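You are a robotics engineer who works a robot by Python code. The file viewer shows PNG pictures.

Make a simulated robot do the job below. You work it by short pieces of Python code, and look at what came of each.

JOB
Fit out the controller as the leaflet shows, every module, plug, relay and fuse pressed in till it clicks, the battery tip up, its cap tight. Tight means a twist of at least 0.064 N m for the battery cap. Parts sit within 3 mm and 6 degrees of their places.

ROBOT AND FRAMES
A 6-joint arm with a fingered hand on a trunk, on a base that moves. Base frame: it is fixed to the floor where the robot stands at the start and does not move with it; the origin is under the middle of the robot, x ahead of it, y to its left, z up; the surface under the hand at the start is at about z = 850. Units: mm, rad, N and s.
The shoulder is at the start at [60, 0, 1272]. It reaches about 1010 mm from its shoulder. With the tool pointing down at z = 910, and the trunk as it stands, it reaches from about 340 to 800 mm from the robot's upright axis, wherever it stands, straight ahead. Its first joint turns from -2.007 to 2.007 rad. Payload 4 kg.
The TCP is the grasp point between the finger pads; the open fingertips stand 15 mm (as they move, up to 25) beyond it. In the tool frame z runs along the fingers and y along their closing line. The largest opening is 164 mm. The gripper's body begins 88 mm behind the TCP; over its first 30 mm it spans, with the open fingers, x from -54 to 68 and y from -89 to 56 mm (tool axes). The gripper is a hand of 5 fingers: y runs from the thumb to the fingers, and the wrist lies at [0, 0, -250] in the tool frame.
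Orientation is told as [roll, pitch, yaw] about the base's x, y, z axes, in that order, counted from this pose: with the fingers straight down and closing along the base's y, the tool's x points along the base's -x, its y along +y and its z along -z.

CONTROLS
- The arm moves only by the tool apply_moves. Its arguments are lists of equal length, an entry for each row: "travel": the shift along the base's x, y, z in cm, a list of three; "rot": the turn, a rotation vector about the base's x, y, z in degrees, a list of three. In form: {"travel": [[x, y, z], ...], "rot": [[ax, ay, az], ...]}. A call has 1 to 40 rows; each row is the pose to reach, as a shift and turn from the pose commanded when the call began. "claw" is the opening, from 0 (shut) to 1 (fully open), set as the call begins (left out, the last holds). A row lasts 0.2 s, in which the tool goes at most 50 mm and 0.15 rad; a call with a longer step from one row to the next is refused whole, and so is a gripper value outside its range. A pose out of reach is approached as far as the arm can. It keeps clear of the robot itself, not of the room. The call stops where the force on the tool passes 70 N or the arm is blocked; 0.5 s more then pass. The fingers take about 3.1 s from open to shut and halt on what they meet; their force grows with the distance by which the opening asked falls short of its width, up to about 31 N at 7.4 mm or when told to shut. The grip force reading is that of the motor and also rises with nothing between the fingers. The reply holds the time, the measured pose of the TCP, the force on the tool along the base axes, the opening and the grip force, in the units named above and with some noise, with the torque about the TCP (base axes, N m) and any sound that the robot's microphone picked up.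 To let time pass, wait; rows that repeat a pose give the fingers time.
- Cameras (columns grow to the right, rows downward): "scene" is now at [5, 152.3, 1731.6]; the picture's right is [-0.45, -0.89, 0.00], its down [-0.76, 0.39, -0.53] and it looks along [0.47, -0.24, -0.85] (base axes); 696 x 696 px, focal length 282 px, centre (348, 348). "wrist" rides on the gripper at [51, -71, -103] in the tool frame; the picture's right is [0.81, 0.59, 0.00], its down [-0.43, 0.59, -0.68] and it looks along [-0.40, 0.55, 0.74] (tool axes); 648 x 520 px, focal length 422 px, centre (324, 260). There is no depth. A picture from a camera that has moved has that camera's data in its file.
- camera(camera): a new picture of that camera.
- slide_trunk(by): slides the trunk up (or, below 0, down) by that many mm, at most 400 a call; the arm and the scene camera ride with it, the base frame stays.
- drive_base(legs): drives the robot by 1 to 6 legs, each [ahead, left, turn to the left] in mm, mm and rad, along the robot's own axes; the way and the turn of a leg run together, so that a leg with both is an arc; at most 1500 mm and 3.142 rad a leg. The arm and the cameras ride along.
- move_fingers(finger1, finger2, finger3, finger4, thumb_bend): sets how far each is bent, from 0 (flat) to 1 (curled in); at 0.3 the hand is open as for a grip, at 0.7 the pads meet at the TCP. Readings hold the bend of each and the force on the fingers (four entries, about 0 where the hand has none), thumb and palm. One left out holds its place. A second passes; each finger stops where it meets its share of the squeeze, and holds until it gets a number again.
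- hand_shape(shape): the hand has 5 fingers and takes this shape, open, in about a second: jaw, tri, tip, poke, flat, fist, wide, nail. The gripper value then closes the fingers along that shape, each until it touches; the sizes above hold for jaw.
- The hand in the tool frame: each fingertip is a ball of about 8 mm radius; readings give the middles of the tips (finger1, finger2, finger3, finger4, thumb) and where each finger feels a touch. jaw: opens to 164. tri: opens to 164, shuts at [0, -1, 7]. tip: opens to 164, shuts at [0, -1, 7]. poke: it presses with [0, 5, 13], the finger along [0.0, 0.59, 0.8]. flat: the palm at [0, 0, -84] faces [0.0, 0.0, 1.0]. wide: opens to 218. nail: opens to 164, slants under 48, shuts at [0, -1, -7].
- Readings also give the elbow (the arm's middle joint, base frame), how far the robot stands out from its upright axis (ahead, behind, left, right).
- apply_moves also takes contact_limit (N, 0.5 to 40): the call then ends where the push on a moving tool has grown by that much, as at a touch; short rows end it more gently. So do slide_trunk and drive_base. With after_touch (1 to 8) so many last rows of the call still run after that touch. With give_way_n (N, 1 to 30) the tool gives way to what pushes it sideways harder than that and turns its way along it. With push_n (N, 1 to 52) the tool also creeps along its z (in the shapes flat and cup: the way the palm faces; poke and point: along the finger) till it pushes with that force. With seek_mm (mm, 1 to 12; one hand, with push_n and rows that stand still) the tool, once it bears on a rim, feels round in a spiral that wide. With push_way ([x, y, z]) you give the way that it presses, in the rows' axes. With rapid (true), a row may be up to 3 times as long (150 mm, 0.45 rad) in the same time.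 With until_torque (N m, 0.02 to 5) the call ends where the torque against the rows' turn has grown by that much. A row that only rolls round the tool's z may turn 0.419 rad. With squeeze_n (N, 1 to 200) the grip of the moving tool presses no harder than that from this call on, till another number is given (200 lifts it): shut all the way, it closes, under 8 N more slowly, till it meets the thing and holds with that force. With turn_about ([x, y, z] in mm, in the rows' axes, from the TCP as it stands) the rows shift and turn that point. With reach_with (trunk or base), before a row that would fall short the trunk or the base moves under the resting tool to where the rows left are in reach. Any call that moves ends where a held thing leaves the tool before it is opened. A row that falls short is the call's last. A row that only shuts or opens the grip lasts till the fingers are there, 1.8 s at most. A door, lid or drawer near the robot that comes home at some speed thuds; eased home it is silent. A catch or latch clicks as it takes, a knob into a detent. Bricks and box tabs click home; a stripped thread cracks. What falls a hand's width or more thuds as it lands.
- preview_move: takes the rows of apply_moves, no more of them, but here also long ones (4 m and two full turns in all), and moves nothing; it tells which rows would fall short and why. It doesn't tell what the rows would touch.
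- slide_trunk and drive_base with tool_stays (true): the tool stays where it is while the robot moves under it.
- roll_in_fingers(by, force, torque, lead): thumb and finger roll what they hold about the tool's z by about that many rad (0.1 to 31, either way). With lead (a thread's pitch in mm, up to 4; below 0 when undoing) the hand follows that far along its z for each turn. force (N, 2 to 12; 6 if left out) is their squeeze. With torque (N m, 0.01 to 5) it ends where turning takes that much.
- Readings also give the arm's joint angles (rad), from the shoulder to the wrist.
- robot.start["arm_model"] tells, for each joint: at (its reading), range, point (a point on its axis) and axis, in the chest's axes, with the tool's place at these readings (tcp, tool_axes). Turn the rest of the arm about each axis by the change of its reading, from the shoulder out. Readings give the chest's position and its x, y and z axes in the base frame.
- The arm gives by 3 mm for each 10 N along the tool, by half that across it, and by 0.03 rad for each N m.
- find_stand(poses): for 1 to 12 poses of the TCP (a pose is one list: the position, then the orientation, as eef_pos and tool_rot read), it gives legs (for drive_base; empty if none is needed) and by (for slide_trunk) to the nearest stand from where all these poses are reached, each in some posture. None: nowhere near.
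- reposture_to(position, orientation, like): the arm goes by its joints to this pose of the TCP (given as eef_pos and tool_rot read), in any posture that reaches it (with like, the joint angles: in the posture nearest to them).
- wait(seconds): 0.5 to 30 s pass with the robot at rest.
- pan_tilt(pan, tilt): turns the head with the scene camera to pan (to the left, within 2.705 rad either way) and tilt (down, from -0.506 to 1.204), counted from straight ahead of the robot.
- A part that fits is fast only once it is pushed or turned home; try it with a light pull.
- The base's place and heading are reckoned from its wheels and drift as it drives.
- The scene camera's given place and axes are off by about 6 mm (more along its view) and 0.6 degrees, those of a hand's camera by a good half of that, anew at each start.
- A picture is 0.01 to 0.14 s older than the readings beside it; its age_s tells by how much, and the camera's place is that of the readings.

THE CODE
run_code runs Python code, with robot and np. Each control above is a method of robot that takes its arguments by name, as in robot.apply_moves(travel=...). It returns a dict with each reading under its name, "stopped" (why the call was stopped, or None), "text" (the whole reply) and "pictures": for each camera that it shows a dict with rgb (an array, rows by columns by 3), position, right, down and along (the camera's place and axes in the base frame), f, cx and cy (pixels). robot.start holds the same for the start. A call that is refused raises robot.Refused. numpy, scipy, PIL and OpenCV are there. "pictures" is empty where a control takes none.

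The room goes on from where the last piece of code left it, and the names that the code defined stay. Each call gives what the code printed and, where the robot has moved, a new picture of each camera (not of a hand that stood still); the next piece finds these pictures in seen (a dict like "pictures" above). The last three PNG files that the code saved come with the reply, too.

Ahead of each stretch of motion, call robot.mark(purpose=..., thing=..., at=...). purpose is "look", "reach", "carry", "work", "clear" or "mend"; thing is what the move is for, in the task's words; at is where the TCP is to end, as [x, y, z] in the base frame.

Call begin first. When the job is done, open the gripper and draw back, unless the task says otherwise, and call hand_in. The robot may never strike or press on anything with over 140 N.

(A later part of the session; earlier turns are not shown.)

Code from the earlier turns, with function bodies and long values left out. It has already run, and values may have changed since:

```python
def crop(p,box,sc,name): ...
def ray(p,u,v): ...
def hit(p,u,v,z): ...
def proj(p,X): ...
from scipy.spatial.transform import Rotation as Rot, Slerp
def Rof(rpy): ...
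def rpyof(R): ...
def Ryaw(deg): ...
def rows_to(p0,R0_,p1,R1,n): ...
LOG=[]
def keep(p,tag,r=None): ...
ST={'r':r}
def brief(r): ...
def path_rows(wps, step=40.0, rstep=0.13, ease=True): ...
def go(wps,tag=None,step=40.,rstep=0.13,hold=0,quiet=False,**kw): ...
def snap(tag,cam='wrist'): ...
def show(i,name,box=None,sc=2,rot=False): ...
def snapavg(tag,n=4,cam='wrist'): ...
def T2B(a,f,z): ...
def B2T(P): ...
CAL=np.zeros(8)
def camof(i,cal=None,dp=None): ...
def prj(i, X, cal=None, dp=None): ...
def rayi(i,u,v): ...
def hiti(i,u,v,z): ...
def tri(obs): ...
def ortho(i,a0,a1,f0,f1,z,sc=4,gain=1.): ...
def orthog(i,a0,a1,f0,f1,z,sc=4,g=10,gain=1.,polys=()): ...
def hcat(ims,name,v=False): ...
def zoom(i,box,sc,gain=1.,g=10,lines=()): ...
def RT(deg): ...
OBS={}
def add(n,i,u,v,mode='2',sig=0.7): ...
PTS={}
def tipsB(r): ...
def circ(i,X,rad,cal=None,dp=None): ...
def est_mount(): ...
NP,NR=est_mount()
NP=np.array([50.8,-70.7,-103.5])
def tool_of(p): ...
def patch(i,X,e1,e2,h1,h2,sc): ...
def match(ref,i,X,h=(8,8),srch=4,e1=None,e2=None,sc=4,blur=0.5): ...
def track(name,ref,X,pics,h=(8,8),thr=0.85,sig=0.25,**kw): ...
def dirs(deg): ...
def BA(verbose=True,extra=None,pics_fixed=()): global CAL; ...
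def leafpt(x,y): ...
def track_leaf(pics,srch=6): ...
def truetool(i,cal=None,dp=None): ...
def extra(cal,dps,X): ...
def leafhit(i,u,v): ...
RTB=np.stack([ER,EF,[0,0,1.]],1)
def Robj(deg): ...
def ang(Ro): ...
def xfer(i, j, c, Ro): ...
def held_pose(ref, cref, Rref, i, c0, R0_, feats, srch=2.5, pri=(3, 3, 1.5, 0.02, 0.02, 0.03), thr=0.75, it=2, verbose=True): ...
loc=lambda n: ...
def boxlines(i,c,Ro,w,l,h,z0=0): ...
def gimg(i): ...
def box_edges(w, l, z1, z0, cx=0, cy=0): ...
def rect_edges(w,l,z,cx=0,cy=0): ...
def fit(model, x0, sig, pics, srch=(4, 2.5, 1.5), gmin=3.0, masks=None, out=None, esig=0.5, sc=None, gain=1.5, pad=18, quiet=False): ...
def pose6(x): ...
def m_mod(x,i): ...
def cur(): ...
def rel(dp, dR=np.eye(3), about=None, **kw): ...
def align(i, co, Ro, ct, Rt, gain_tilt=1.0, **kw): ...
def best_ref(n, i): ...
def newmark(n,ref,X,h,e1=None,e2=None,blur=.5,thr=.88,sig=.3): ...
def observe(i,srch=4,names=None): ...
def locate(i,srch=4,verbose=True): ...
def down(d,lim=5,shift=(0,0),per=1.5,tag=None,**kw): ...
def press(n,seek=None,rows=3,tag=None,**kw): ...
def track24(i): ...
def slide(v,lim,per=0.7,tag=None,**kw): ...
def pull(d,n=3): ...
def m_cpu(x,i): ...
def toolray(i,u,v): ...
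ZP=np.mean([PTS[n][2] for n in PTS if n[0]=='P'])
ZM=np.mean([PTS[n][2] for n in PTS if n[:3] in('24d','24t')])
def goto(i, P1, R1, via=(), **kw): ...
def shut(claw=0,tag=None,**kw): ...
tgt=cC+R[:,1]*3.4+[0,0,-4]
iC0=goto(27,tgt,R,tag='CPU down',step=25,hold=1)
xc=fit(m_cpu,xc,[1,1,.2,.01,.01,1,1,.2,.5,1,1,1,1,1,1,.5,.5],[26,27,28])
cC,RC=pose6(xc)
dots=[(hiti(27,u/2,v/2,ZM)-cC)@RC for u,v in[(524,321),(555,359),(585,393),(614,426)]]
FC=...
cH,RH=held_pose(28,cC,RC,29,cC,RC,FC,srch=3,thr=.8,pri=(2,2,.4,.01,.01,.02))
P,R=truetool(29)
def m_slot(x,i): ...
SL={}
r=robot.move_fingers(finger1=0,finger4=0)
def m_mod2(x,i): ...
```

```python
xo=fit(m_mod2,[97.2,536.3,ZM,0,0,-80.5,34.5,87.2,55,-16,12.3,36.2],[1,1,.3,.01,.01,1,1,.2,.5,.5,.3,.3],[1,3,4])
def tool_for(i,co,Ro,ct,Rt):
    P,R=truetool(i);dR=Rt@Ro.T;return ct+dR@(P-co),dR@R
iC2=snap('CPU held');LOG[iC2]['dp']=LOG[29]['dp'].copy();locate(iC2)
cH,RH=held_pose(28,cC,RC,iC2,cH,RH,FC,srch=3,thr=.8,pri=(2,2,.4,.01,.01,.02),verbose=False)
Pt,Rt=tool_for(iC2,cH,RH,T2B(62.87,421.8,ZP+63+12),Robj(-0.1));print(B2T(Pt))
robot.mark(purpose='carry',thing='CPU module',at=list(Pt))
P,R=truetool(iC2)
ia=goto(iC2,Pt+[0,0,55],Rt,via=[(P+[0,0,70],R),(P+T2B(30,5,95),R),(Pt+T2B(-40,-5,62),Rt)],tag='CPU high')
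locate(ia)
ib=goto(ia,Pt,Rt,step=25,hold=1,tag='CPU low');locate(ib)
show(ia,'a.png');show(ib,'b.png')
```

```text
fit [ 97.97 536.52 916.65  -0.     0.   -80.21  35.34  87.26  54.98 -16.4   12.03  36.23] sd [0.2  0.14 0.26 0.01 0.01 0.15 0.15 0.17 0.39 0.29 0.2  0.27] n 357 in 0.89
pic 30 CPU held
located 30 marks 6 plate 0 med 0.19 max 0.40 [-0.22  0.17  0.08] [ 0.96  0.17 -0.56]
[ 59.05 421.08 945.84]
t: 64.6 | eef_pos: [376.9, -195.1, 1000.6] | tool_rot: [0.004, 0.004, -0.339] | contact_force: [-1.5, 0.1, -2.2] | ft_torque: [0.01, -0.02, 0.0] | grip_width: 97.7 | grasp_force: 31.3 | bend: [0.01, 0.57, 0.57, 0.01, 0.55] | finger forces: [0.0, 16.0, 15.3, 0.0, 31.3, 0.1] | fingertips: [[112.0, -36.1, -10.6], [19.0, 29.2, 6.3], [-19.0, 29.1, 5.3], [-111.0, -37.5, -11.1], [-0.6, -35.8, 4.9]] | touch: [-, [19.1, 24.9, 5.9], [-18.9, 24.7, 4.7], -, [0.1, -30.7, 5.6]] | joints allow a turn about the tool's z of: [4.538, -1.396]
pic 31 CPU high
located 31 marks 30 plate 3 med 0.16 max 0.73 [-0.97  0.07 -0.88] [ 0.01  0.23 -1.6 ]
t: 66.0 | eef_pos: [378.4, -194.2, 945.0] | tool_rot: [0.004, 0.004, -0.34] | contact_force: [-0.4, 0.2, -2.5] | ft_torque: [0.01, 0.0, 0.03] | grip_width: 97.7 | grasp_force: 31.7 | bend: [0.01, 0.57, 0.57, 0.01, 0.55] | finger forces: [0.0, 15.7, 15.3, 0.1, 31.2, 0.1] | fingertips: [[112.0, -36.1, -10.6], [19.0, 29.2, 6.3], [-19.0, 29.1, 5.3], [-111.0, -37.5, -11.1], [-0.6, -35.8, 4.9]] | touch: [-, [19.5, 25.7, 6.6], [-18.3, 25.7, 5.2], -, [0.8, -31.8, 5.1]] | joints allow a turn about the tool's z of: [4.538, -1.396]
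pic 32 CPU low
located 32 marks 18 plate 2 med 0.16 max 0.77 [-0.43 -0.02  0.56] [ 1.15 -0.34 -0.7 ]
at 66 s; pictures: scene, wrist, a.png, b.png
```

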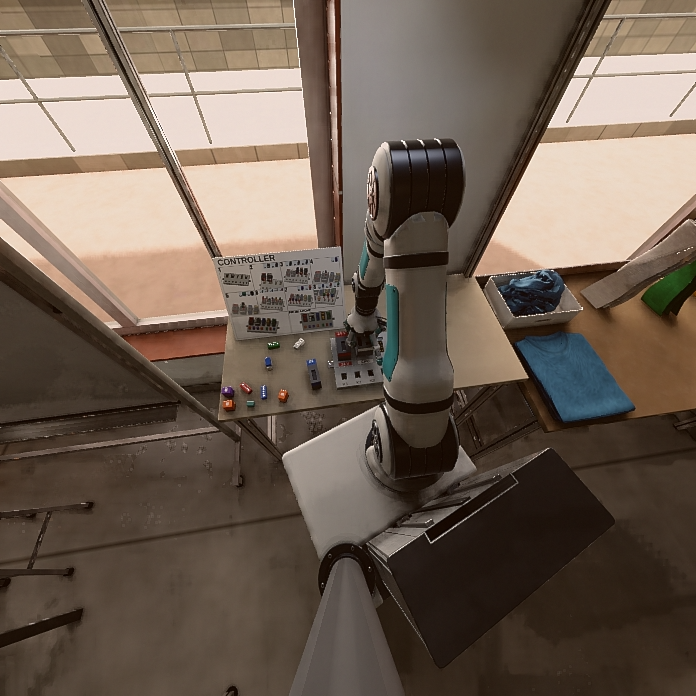

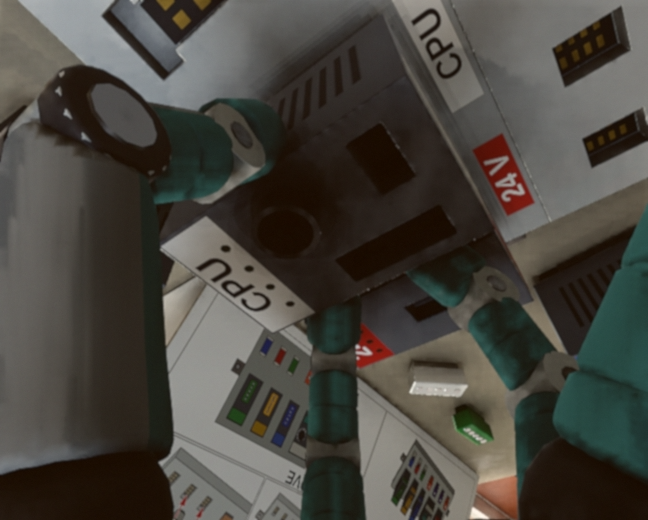

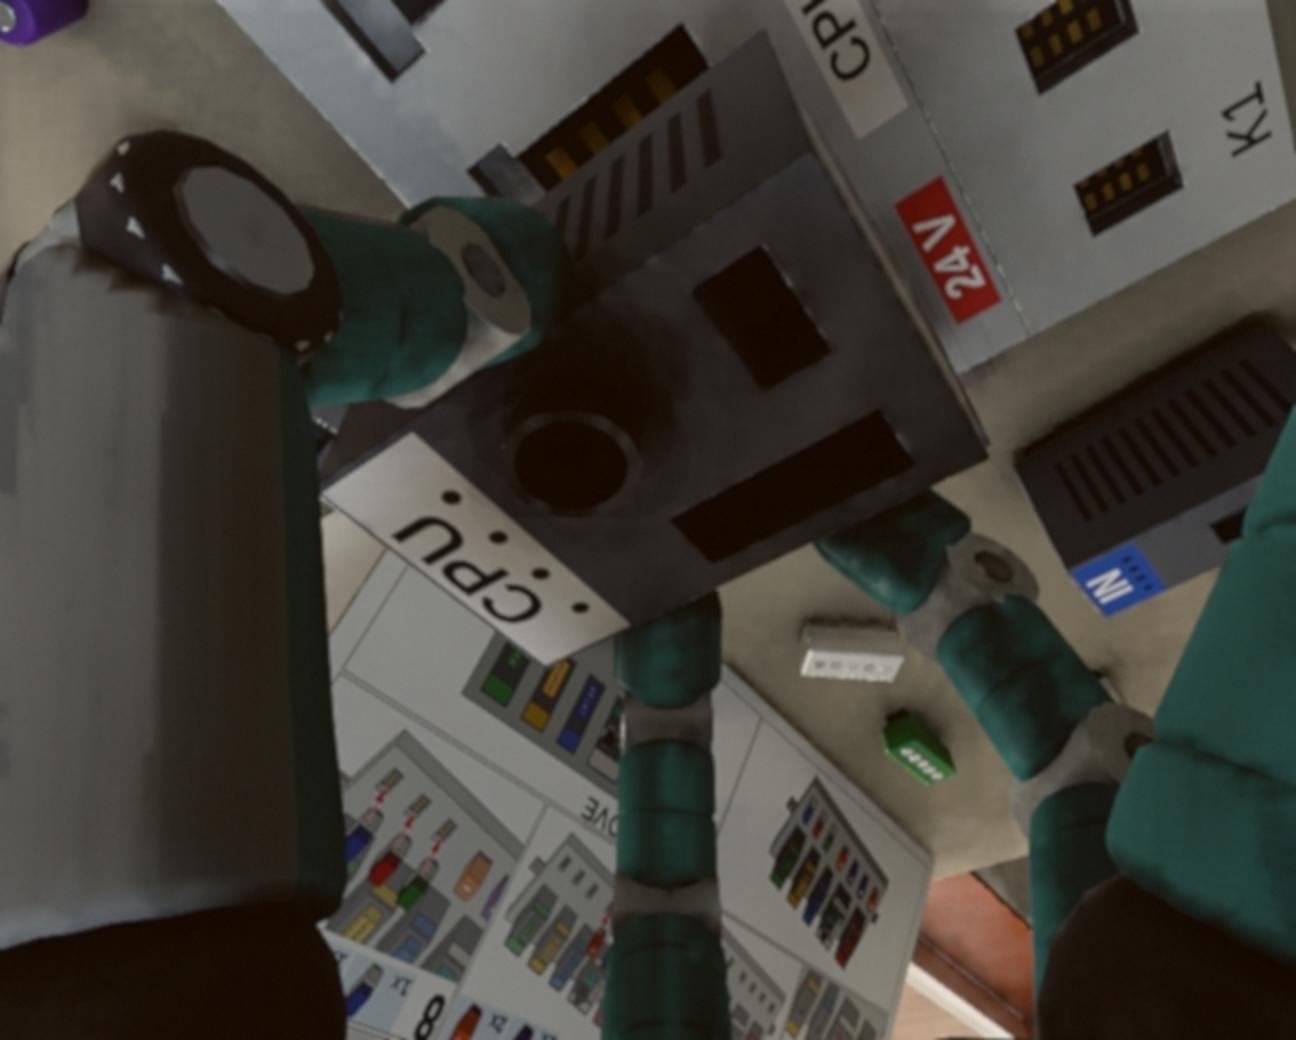

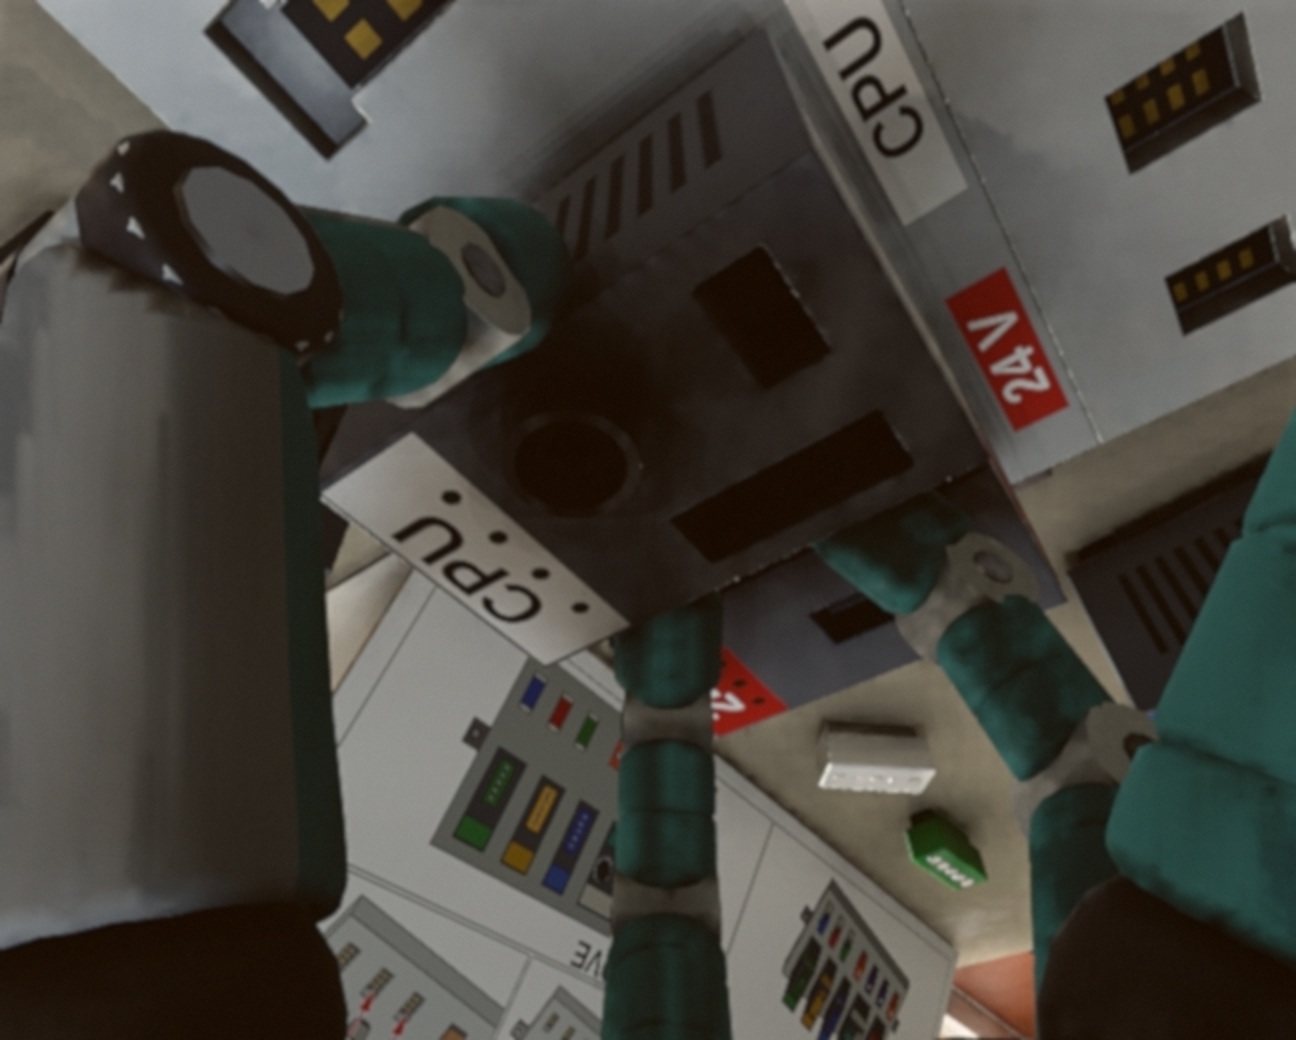

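```python
def markpx(n,i,u,v,h=(3.5,3.5),others=(),z=None,**kw):
    newmark(n,i,hiti(i,u/2,v/2,ZP if z is None else z),h,**kw)
    for j in others: observe(j,3,[n])
    print(n,B2T(PTS[n])[:2],sorted(OBS[n]),end='; ')
oth=[31,1,3,15,16,22]
markpx('Pa1',32,946,299,others=oth);markpx('Pa2',32,1005,267,others=oth);markpx('Pa3',32,1069,405,others=oth);markpx('Pa4',32,1015,432,others=oth)
markpx('Pa5',32,968,187,others=oth);markpx('Pa6',32,907,225,others=oth);markpx('Pa7',32,890,125,(7,7),others=oth);markpx('Pa8',32,855,55,(6,7),others=oth)
markpx('Pa9',32,330,160,(2.5,2.5),others=[31],sig=.5);markpx('Pa10',32,1130,175,(2.5,2.5),others=[31],sig=.5);markpx('Pa11',32,1184,336,(2.5,2.5),others=[31],sig=.5)
markpx('Pa12',32,1103,98,(2.5,2.5),others=[31],sig=.5);markpx('Pa13',32,1164,277,(2.5,2.5),others=[31],sig=.5)
add('cpuTBR',31,467,171);add('sCPUFR',31,684,24)
def rebuild():
    global ZP,ZM
    BA(extra=extra,verbose=False)
    ZP=np.mean([PTS[n][2] for n in PTS if n[0]=='P' and len(OBS[n])>1]);ZM=np.mean([PTS[n][2] for n in PTS if n[:3] in('24d','24t')]);print('ZP,ZM',ZP,ZM)
rebuild()
for n,pics in(('24',[1,3,15]),('CPU',[1,3,15,16,22,31]),('IN',[1,3,31,32])):
    SL[n]=fit(m_slot,SL[n],[2,1,.15,2,.3,2,.3],pics,gmin=8,srch=(2,1.5))
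xc=fit(m_cpu,xc,[1,1,.2,.01,.01,1,1,.2,.5,1,1,1,1,1,1,.5,.5],[26,27,28]);cC,RC=pose6(xc)
cH,RH=held_pose(28,cC,RC,30,cH,RH,FC,srch=3,thr=.8,pri=(2,2,.4,.01,.01,.02),verbose=False)
co,Ro=xfer(30,32,cH,RH);print(B2T(co),ang(Ro),B2T(co-Ro[:,2]*63))
co,Ro=held_pose(30,cH,RH,32,co,Ro,FC,srch=2,thr=.85,pri=(1,1,.4,.006,.006,.01));print(B2T(co),ang(Ro),B2T(co-Ro[:,2]*63))
```

```text
Pa1 [ 14.   372.42] [1, 31, 32]; Pa2 [ 13.66 358.91] [1, 3, 31, 32]; Pa3 [-31.6  359.07] [1, 3, 15, 16, 22, 31, 32]; Pa4 [-31.84 372.86] [1, 3, 15, 16, 22, 31, 32]; Pa5 [ 35.27 358.82] [1, 3, 31, 32]; Pa6 [ 35.19 372.32] [1, 3, 31, 32]; Pa7 [ 55.89 366.56] [1, 31, 32]; Pa8 [ 71.12 366.49] [32]; Pa9 [115.93 460.13] [31, 32]; Pa10 [ 18.14 331.22] [31, 32]; Pa11 [-27.86 331.21] [31, 32]; Pa12 [ 36.34 331.4 ] [31, 32]; Pa13 [ -9.48 331.25] [31, 32]; cal [-1.9, 2.23, 1.49] [0.7, 1.1, -1.3, -0.5, -0.2] sd [0.44, 1.85, 2.0, 1.22, 1.28, 1.16, 1.29, 0.47] chi2 307 954 extra [ 0.23 -0.21 -0.05  0.03 -0.16  0.01 -0.2   0.19 -0.19 -0.01  0.03  0.01]
ZP,ZM 875.9766597529912 917.1250289892703
fit [ -8.05 422.03  -0.11  30.77  53.92  41.07  12.24] sd [0.14 0.13 0.13 0.28 0.2  0.43 0.22] n 123 in 0.96
fit [ 63.23 421.85   0.02  42.36  53.81  52.19  12.1 ] sd [0.04 0.1  0.09 0.09 0.17 0.19 0.12] n 335 in 0.94
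fit [130.27 421.63  -0.21  18.13  53.77  28.44  12.2 ] sd [0.08 0.17 0.12 0.16 0.25 0.17 0.15] n 169 in 0.98
fit [-204.63  374.15  917.55    0.      0.    -14.38   54.75   87.62   55.38   11.6   -27.79   18.42   10.42  -16.1   -15.86   12.3    36.01] sd [0.06 0.06 0.1  0.01 0.01 0.05 0.08 0.1  0.19 0.07 0.06 0.12 0.08 0.06 0.09 0.09 0.15] n 725 in 0.83
[ 62.93 421.   951.02] [-0.12 -0.04 -0.01] [ 62.98 420.87 888.02]
held 17 of 20 res px [-0.1 -0.1  0.   0.1  0.2  0.2  0.1  0.   0.1  0.1  0.   0.1  0.1  0.1 -0.4  0.4  0.9 -0.9  0.1  0.4 -0.   0.1  0.  -0.  -0.5  0.3 -0.5 -0.4 -0.1 -0.3 -0.1 -0.   0.2
 -0.4] moved [0.27 0.12 0.03] [-0.09  0.26 -0.06]
[ 63.2  421.12 951.05] [-0.2   0.22 -0.07] [ 62.96 420.9  888.05]
at 66 s; pictures: none, as the robot has not moved
```

```python
def down(d,lim=5,shift=(0,0),per=1.5,tag=None,fast=0,**kw):
    # fast: first part of the way (free air) in long rows
    zs=list(np.linspace(0,fast,int(np.ceil(fast/5))+1)[1:]) if fast else []
    n=int(np.ceil((d-fast)/per));zs+=list(fast+(d-fast)*np.arange(1,n+1)/n);sh=T2B(shift[0],shift[1],0)
    tr=[[float(sh[0]/10),float(sh[1]/10),-float(z)/10] for z in zs]
    r=robot.apply_moves(travel=tr,rot=[[0,0,0]]*len(tr),contact_limit=lim,**kw);ST['r']=r;brief(r)
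    if tag: return snap(tag)
def trk(i,ref,cr,Rr,F,H,srch=3,pri=(2,2,2,.03,.03,.02),thr=.8):
    locate(i,verbose=False);c0,R0_=xfer(ref,i,cr,Rr);co,Ro=held_pose(ref,cr,Rr,i,c0,R0_,F,srch=srch,thr=thr,pri=pri,verbose=False)
    print(i,'top',B2T(co),'ang',ang(Ro),'foot',B2T(co-Ro[:,2]*H),'F',np.array(ST['r']['contact_force'])@RTB);return co,Ro
c32,R32=co,Ro
robot.mark(purpose='work',thing='CPU module',at=list(T2B(59.3,421.8,926)))
i=down(19,6,(0.25,0.75),fast=9,tag='CPU in');trk(i,32,c32,R32,FC,63)
```

```text
t: 68.2 | eef_pos: [378.4, -194.7, 926.6] | tool_rot: [0.002, 0.003, -0.338] | contact_force: [1.1, -0.5, -0.7] | ft_torque: [-0.01, -0.04, 0.03] | grip_width: 97.7 | grasp_force: 32.3 | bend: [0.01, 0.57, 0.57, 0.01, 0.55] | finger forces: [0.1, 16.0, 16.1, 0.1, 31.7, 0.0] | fingertips: [[112.0, -36.1, -10.6], [19.1, 29.7, 5.5], [-19.0, 29.1, 5.3], [-111.0, -37.5, -11.1], [-0.6, -35.8, 4.9]] | touch: [-, [19.0, 25.7, 5.2], [-18.9, 24.3, 5.4], -, [-0.1, -32.7, 4.7]] | joints allow a turn about the tool's z of: [4.538, -1.396]
pic 33 CPU in
33 top [ 63.97 422.35 932.8 ] ang [-0.04  0.36 -0.01] foot [ 63.58 422.3  869.8 ] F [ 0.11  1.2  -0.7 ]
at 68 s; pictures: scene, wrist
```

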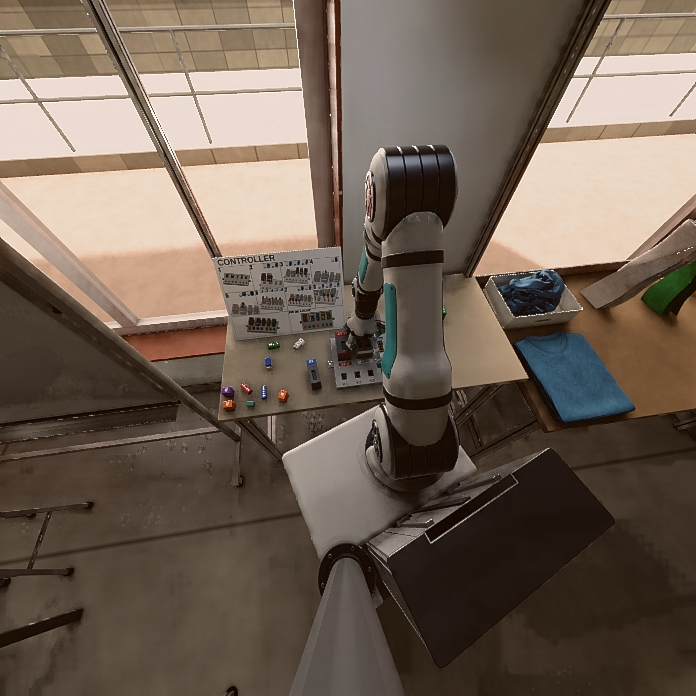

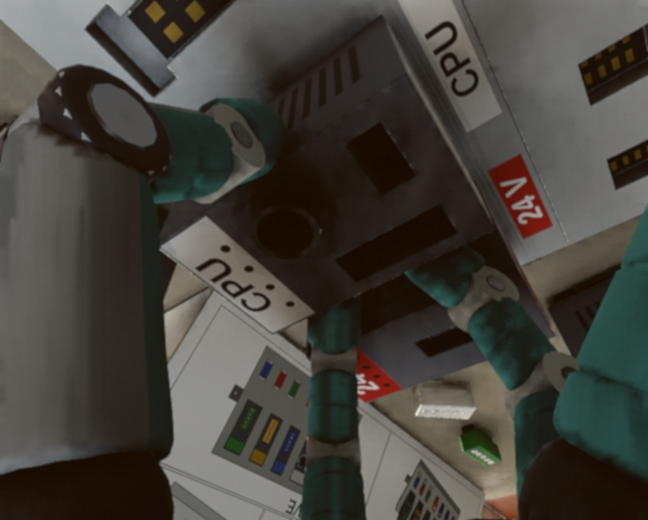

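```python
def click(d=10,per=1.5,lim=30):
    n=int(np.ceil(d/per));r=robot.apply_moves(travel=[[0,0,-d*(k+1)/n/10] for k in range(n)],rot=[[0,0,0]]*n,contact_limit=lim);ST['r']=r;brief(r);return r
r=click(10)
if 'snap' in r['text'] or 'click' in r['text']:
    r=pull(r['contact_force'][2]*0.38+2.5)
i=snap('CPU seated');trk(i,32,c32,R32,FC,63)
```

```text
t: 69.8 | eef_pos: [379.0, -195.3, 925.7] | tool_rot: [0.015, 0.0, -0.338] | contact_force: [-2.4, -3.7, 21.2] | ft_torque: [0.41, -0.09, 0.01] | grip_width: 97.7 | grasp_force: 40.8 | bend: [0.01, 0.57, 0.57, 0.01, 0.55] | finger forces: [0.0, 24.0, 23.1, 0.0, 34.5, 0.1] | fingertips: [[112.0, -36.1, -10.6], [19.1, 29.7, 5.5], [-19.0, 29.1, 5.3], [-111.0, -37.5, -11.1], [-0.6, -35.8, 4.9]] | touch: [-, [19.1, 26.1, 4.8], [-20.7, 28.8, 3.8], -, [0.6, -32.1, 5.9]] | joints allow a turn about the tool's z of: [4.538, -1.396] | heard: snap
t: 70.9 | eef_pos: [379.0, -196.3, 926.4] | tool_rot: [0.003, 0.001, -0.342] | contact_force: [-0.5, -1.0, -6.1] | mean force: [-0.92, -2.4, -5.3] | ft_torque: [-0.04, -0.02, 0.0] | grip_width: 97.7 | grasp_force: 32.7 | bend: [0.01, 0.57, 0.57, 0.01, 0.55] | finger forces: [0.0, 16.0, 18.4, 0.0, 31.4, 0.0] | fingertips: [[112.0, -36.1, -10.6], [19.1, 29.7, 5.5], [-19.0, 29.1, 5.3], [-111.0, -37.5, -11.1], [-0.3, -36.0, 5.8]] | touch: [-, [19.3, 25.3, 5.3], [-20.3, 26.5, 5.6], -, [-0.4, -32.1, 6.5]] | joints allow a turn about the tool's z of: [4.538, -1.396]
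pic 34 CPU seated
34 top [ 64.09 422.63 931.6 ] ang [-0.08  0.11  0.04] foot [ 63.97 422.54 868.6 ] F [ 1.11 -0.14 -6.1 ]
at 71 s; pictures: scene, wrist
```

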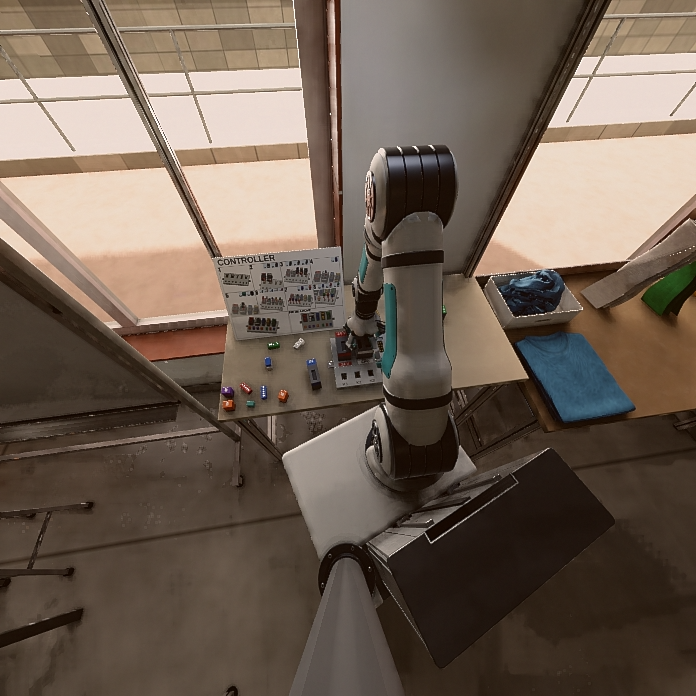

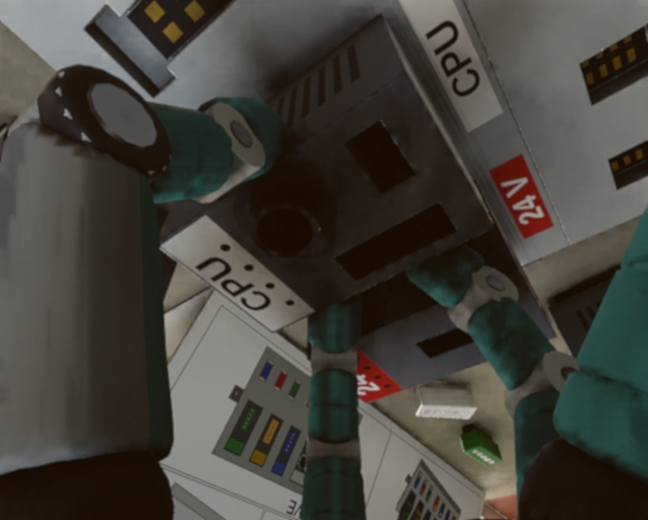

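```python
robot.mark(purpose='clear',thing='CPU module',at=list(T2B(59,422,975)))
r=robot.move_fingers(finger2=0.55,finger3=0.55,thumb_bend=0.52);ST['r']=r;brief(r)
```

```text
t: 72.0 | eef_pos: [379.2, -195.1, 930.0] | tool_rot: [0.008, 0.0, -0.339] | contact_force: [-0.7, -4.9, 4.3] | mean force: [-1.16, -3.26, 0.23] | ft_torque: [0.18, -0.04, 0.0] | grip_width: 98.0 | grasp_force: 3.6 | bend: [0.01, 0.53, 0.54, 0.01, 0.52] | finger forces: [0.0, 3.3, 3.6, 0.1, 0.1, 0.0] | fingertips: [[112.0, -36.1, -10.6], [24.0, 34.3, 4.4], [-23.9, 35.2, 5.2], [-111.0, -37.5, -11.1], [-0.6, -43.2, 6.3]] | touch: [-, [27.4, 45.4, 4.2], [-27.3, 45.3, 3.6], -, -]
at 72 s; pictures: scene, wrist
```

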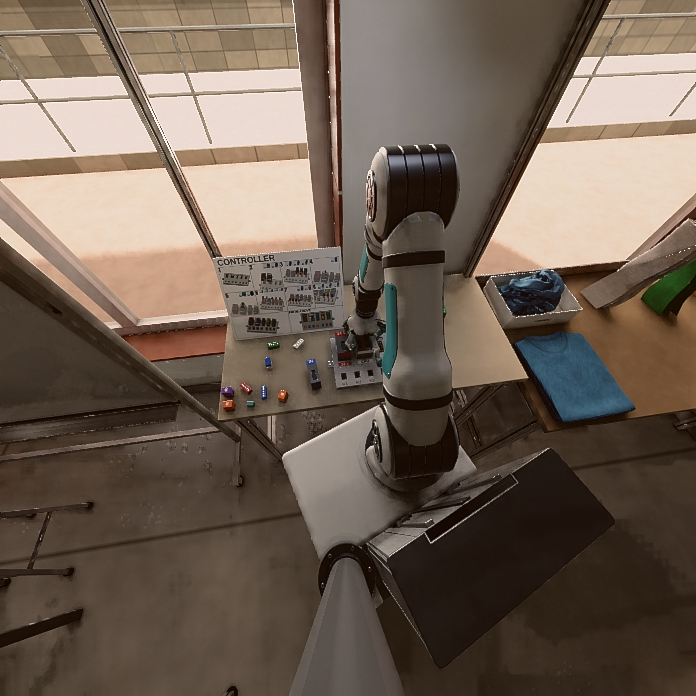

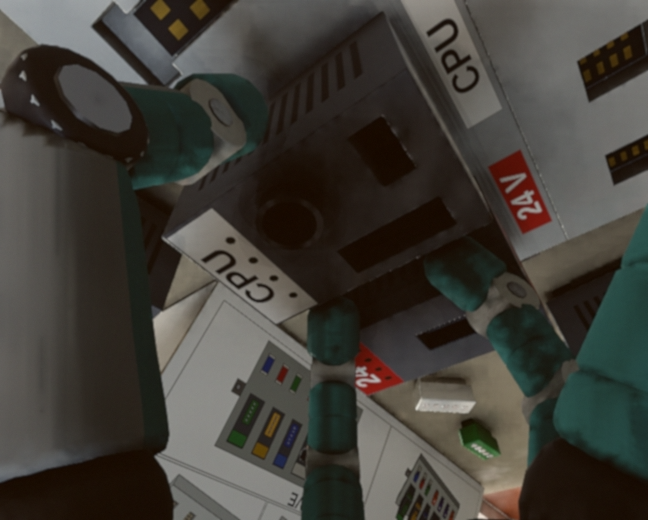

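```python
i=snap('CPU released');locate(i);P,R=truetool(i);print(B2T(P),B2T(P+R@[27.4,45.4,4.2]))
robot.mark(purpose='reach',thing='IN module',at=list(T2B(-123,334,912)))
P,R=cur()
go([(P+T2B(2,0,25),R)],step=14,quiet=True)
ia=go([(T2B(40,405,985),RT(1)),(T2B(-50,360,990),RT(5))],'to IN',claw=0.30)
ib=go([(T2B(-121,334,962),RT(7.3))],'over IN',hold=1)
locate(ia);locate(ib)
def tipover(i,r,dz):
    P,R=truetool(i);T=P+[0,0,dz]+np.array(r['fingertips'])@R.T
    return zoom(i,(170,40,520,390),2.2,gain=1.4,g=20,lines=[circ(i,X,8) for X in T[[1,2,4]]])
hcat([tipover(ib,ST['r'],0),tipover(ib,ST['r'],4.5)],'b.png');show(ia,'a.png')
```

```text
pic 35 CPU released
located 35 marks 27 plate 13 med 0.17 max 1.15 [-0.18 -0.48 -0.35] [ 0.1   1.78 -0.57]
[ 60.4  422.74 930.35] [ 14.93 395.42 926.49]
STOPPED stopped in row 3: the held thing left the tool; the commanded pose is now the measured one
t: 74.7 | eef_pos: [357.7, -70.4, 989.1] | tool_rot: [0.002, -0.002, -0.249] | contact_force: [0.7, 0.1, -0.1] | ft_torque: [0.0, 0.04, -0.01] | grip_width: 49.4 | grasp_force: 0.1 | bend: [0.0, 0.58, 0.58, 0.0, 0.58] | finger forces: [0.0, 0.0, 0.1, 0.0, 0.0, 0.0] | fingertips: [[112.8, -37.0, -10.6], [18.6, 26.2, 7.1], [-19.6, 26.3, 6.1], [-111.0, -35.4, -11.1], [-0.2, -32.2, 7.1]] | joints allow a turn about the tool's z of: [4.363, -1.571]
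pic 36 to IN
t: 76.2 | eef_pos: [355.4, 5.5, 963.4] | tool_rot: [0.002, -0.003, -0.21] | contact_force: [-0.2, 0.6, -0.1] | ft_torque: [0.02, 0.04, 0.02] | grip_width: 49.0 | grasp_force: 0.0 | bend: [0.0, 0.58, 0.58, 0.0, 0.58] | finger forces: [0.0, 0.1, 0.0, 0.0, 0.0, 0.0] | fingertips: [[112.8, -37.0, -10.6], [18.6, 26.2, 7.1], [-19.0, 26.7, 6.5], [-111.0, -35.4, -11.1], [-0.2, -32.2, 7.1]] | joints allow a turn about the tool's z of: [4.189, -1.745]
pic 37 over IN
located 36 marks 21 plate 5 med 0.10 max 0.71 [-0.24 -0.8   0.35] [-0.65  2.06  1.78]
located 37 marks 6 plate 0 med 0.14 max 0.20 [-0.6   0.42  0.06] [ 0.7  -0.07  0.48]
at 76 s; pictures: scene, wrist, b.png, a.png
```

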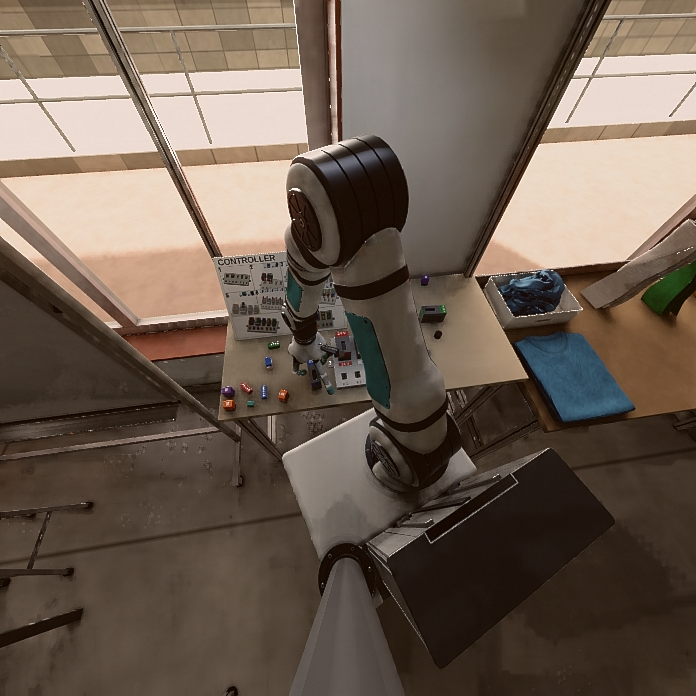

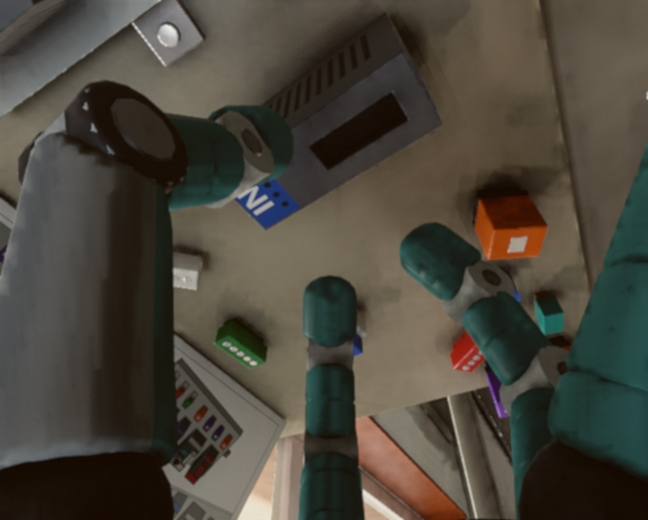

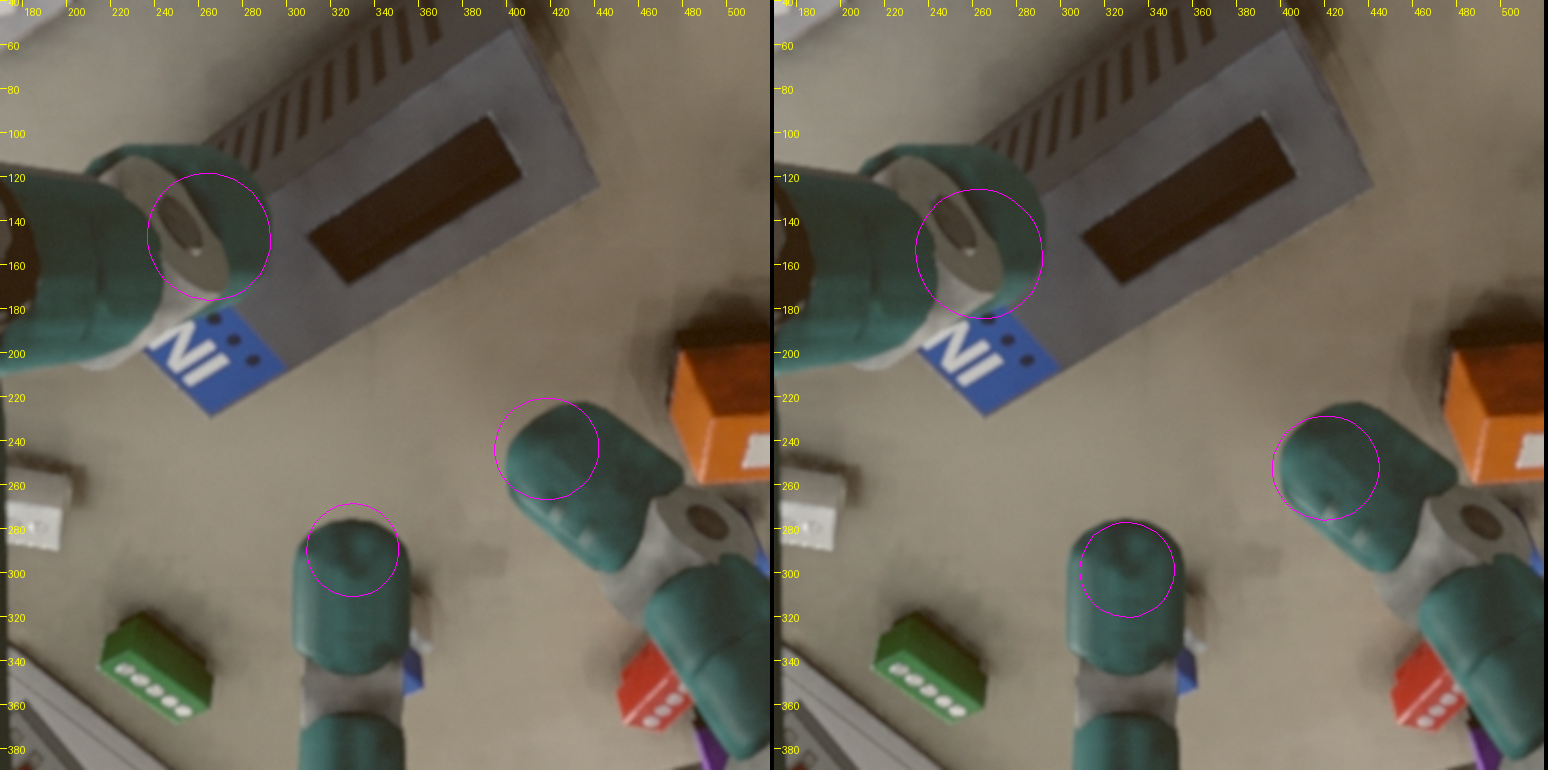

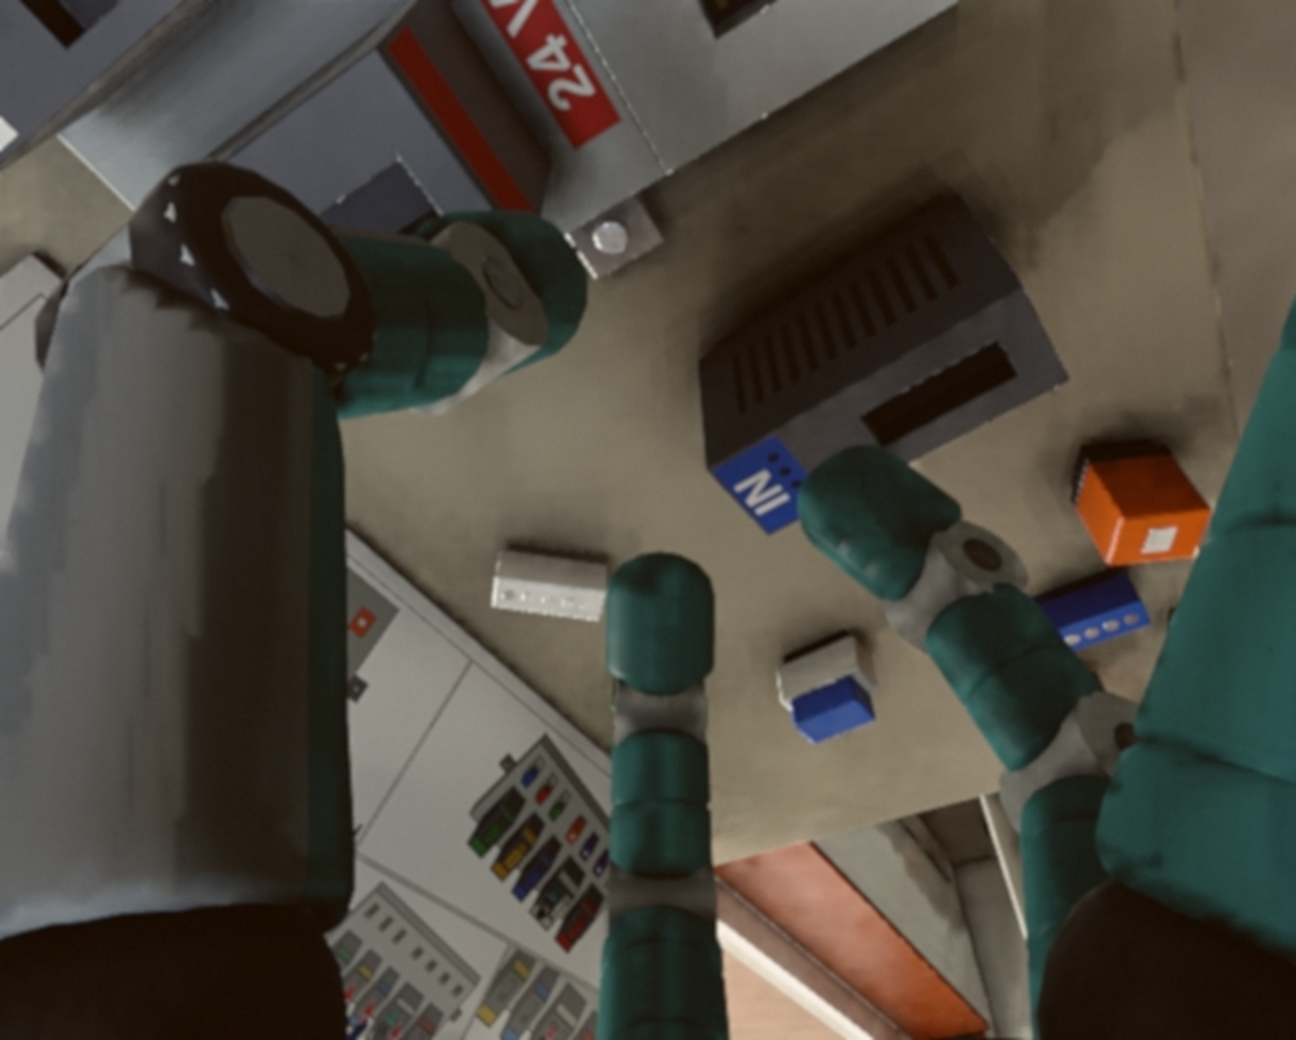

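```python
ZOFF=4.
def truetool(i,cal=None,dp=None):
    pos,Rm=camof(i,cal,dp)[:2]; cal=CAL if cal is None else cal
    Rn=Rm@Rot.from_rotvec(-cal[3:6]).as_matrix(); R=Rn@NR.T
    return pos-Rn@cal[:3]-R@NP-R[:,2]*ZOFF,R
for k,a in enumerate([(774,458),(785,471),(796,484)]): add('ind%d'%k,36,*a,sig=.4)
add('ind2',37,267.2,184.5,'1',.5);add('ind3',37,285,203.5,'1',.5)
del OBS['ind2'][37];add('ind1',37,267.2,184.5,'1',.5);add('ind2',37,276.2,194.2,'1',.5)
for k,a in enumerate([(1129,560),(1138,570),(1146,580),(1154,590)]): add('ind%d'%k,31,*a,sig=.6)
del OBS['inBR']
rebuild()
SIGM=[1,1,.2,.01,.01,1,1,.2,.3,.5,.2,.2]
xi=fit(m_mod2,[-119.3,334.3,ZM,0,0,7.3,31.4,87.2,55,-15.9,12.3,36.2],SIGM,[26,36,37],out='a.png')
def grip_module(iov,x,model,pics,name,claw,yc,sig=SIGM):
    c,Ro=pose6(x);R=RT(x[5]);tgt=c+R[:,1]*yc+[0,0,-1]
    robot.mark(purpose='reach',thing=name,at=list(tgt-[0,0,ZOFF]))
    i0=goto(iov,tgt,R,tag=name+' down',step=25,hold=1);locate(i0)
    shut(claw);r=robot.move_fingers(finger1=0,finger4=0);ST['r']=r;brief(r)
    i1=snap(name+' held');locate(i1)
    return i0,i1
iI0,iI1=grip_module(37,xi,m_mod2,[26,36,37],'IN module',0.1,2.1)
```

```text
cal [-1.91, 2.14, 1.82] [1.1, 1.2, -1.7, -0.7, -0.1] sd [0.43, 1.84, 1.99, 1.15, 1.2, 1.09, 1.25, 0.47] chi2 374 1183 extra [ 0.31 -0.2  -0.04  0.03 -0.16  0.   -0.18  0.2  -0.18 -0.01  0.03  0.02]
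ZP,ZM 875.6698456177741 916.8902650628609
fit [-118.94  334.    916.78    0.     -0.      6.79   31.18   87.09   54.93  -15.48   12.34   36.21] sd [0.07 0.05 0.12 0.01 0.01 0.06 0.07 0.1  0.16 0.09 0.08 0.12] n 618 in 0.96
t: 77.5 | eef_pos: [355.0, 4.7, 910.9] | tool_rot: [0.002, -0.003, -0.21] | contact_force: [0.7, 0.1, 0.2] | ft_torque: [-0.02, 0.0, -0.04] | grip_width: 49.0 | grasp_force: 0.1 | bend: [0.0, 0.58, 0.58, 0.0, 0.58] | finger forces: [0.1, 0.0, 0.0, 0.0, 0.0, 0.1] | fingertips: [[112.8, -37.0, -10.6], [18.6, 26.2, 7.1], [-19.0, 26.7, 6.5], [-111.0, -35.4, -11.1], [-0.2, -32.2, 7.1]] | joints allow a turn about the tool's z of: [4.189, -1.745]
pic 38 IN module down
located 38 marks 3 plate 0 med 0.06 max 0.06 [-0.44  0.08 -0.37] [0.02 0.16 0.93]
t: 78.8 | eef_pos: [355.5, 4.7, 910.6] | tool_rot: [0.002, -0.003, -0.21] | contact_force: [-0.8, 0.6, -0.5] | mean force: [0.11, -0.02, 0.49] | ft_torque: [0.02, 0.01, 0.0] | grip_width: 30.7 | grasp_force: 30.8 | bend: [0.13, 0.63, 0.63, 0.15, 0.62] | finger forces: [0.0, 15.5, 15.6, 0.0, 31.1, 0.1] | fingertips: [[105.1, -34.0, -4.0], [12.4, 18.8, 5.9], [-12.5, 18.4, 5.1], [-101.6, -32.8, -1.4], [-0.1, -22.0, 6.3]] | touch: [-, [11.8, 13.5, 6.4], [-11.8, 14.5, 5.8], -, [0.2, -17.8, 6.2]] | joints allow a turn about the tool's z of: [4.189, -1.745]
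t: 79.8 | eef_pos: [354.5, 4.0, 910.7] | tool_rot: [0.002, -0.003, -0.21] | contact_force: [0.5, 0.7, -1.0] | mean force: [-0.03, -0.14, -0.19] | ft_torque: [0.02, 0.03, 0.02] | grip_width: 96.4 | grasp_force: 32.5 | bend: [0.09, 0.63, 0.63, 0.01, 0.62] | finger forces: [0.0, 15.4, 16.1, 0.0, 31.5, 0.0] | fingertips: [[110.4, -36.1, -9.4], [12.4, 18.8, 5.9], [-12.5, 18.4, 5.1], [-111.2, -35.7, -11.2], [-0.1, -22.0, 6.3]] | touch: [-, [11.8, 13.9, 5.8], [-12.4, 14.2, 5.9], -, [0.6, -18.1, 6.0]]
pic 39 IN module held
located 39 marks 2 plate 0 med 0.08 max 0.11 [ 0.09  0.31 -0.32] [ 0.53 -0.1  -1.19]
at 80 s; pictures: scene, wrist, a.png
```

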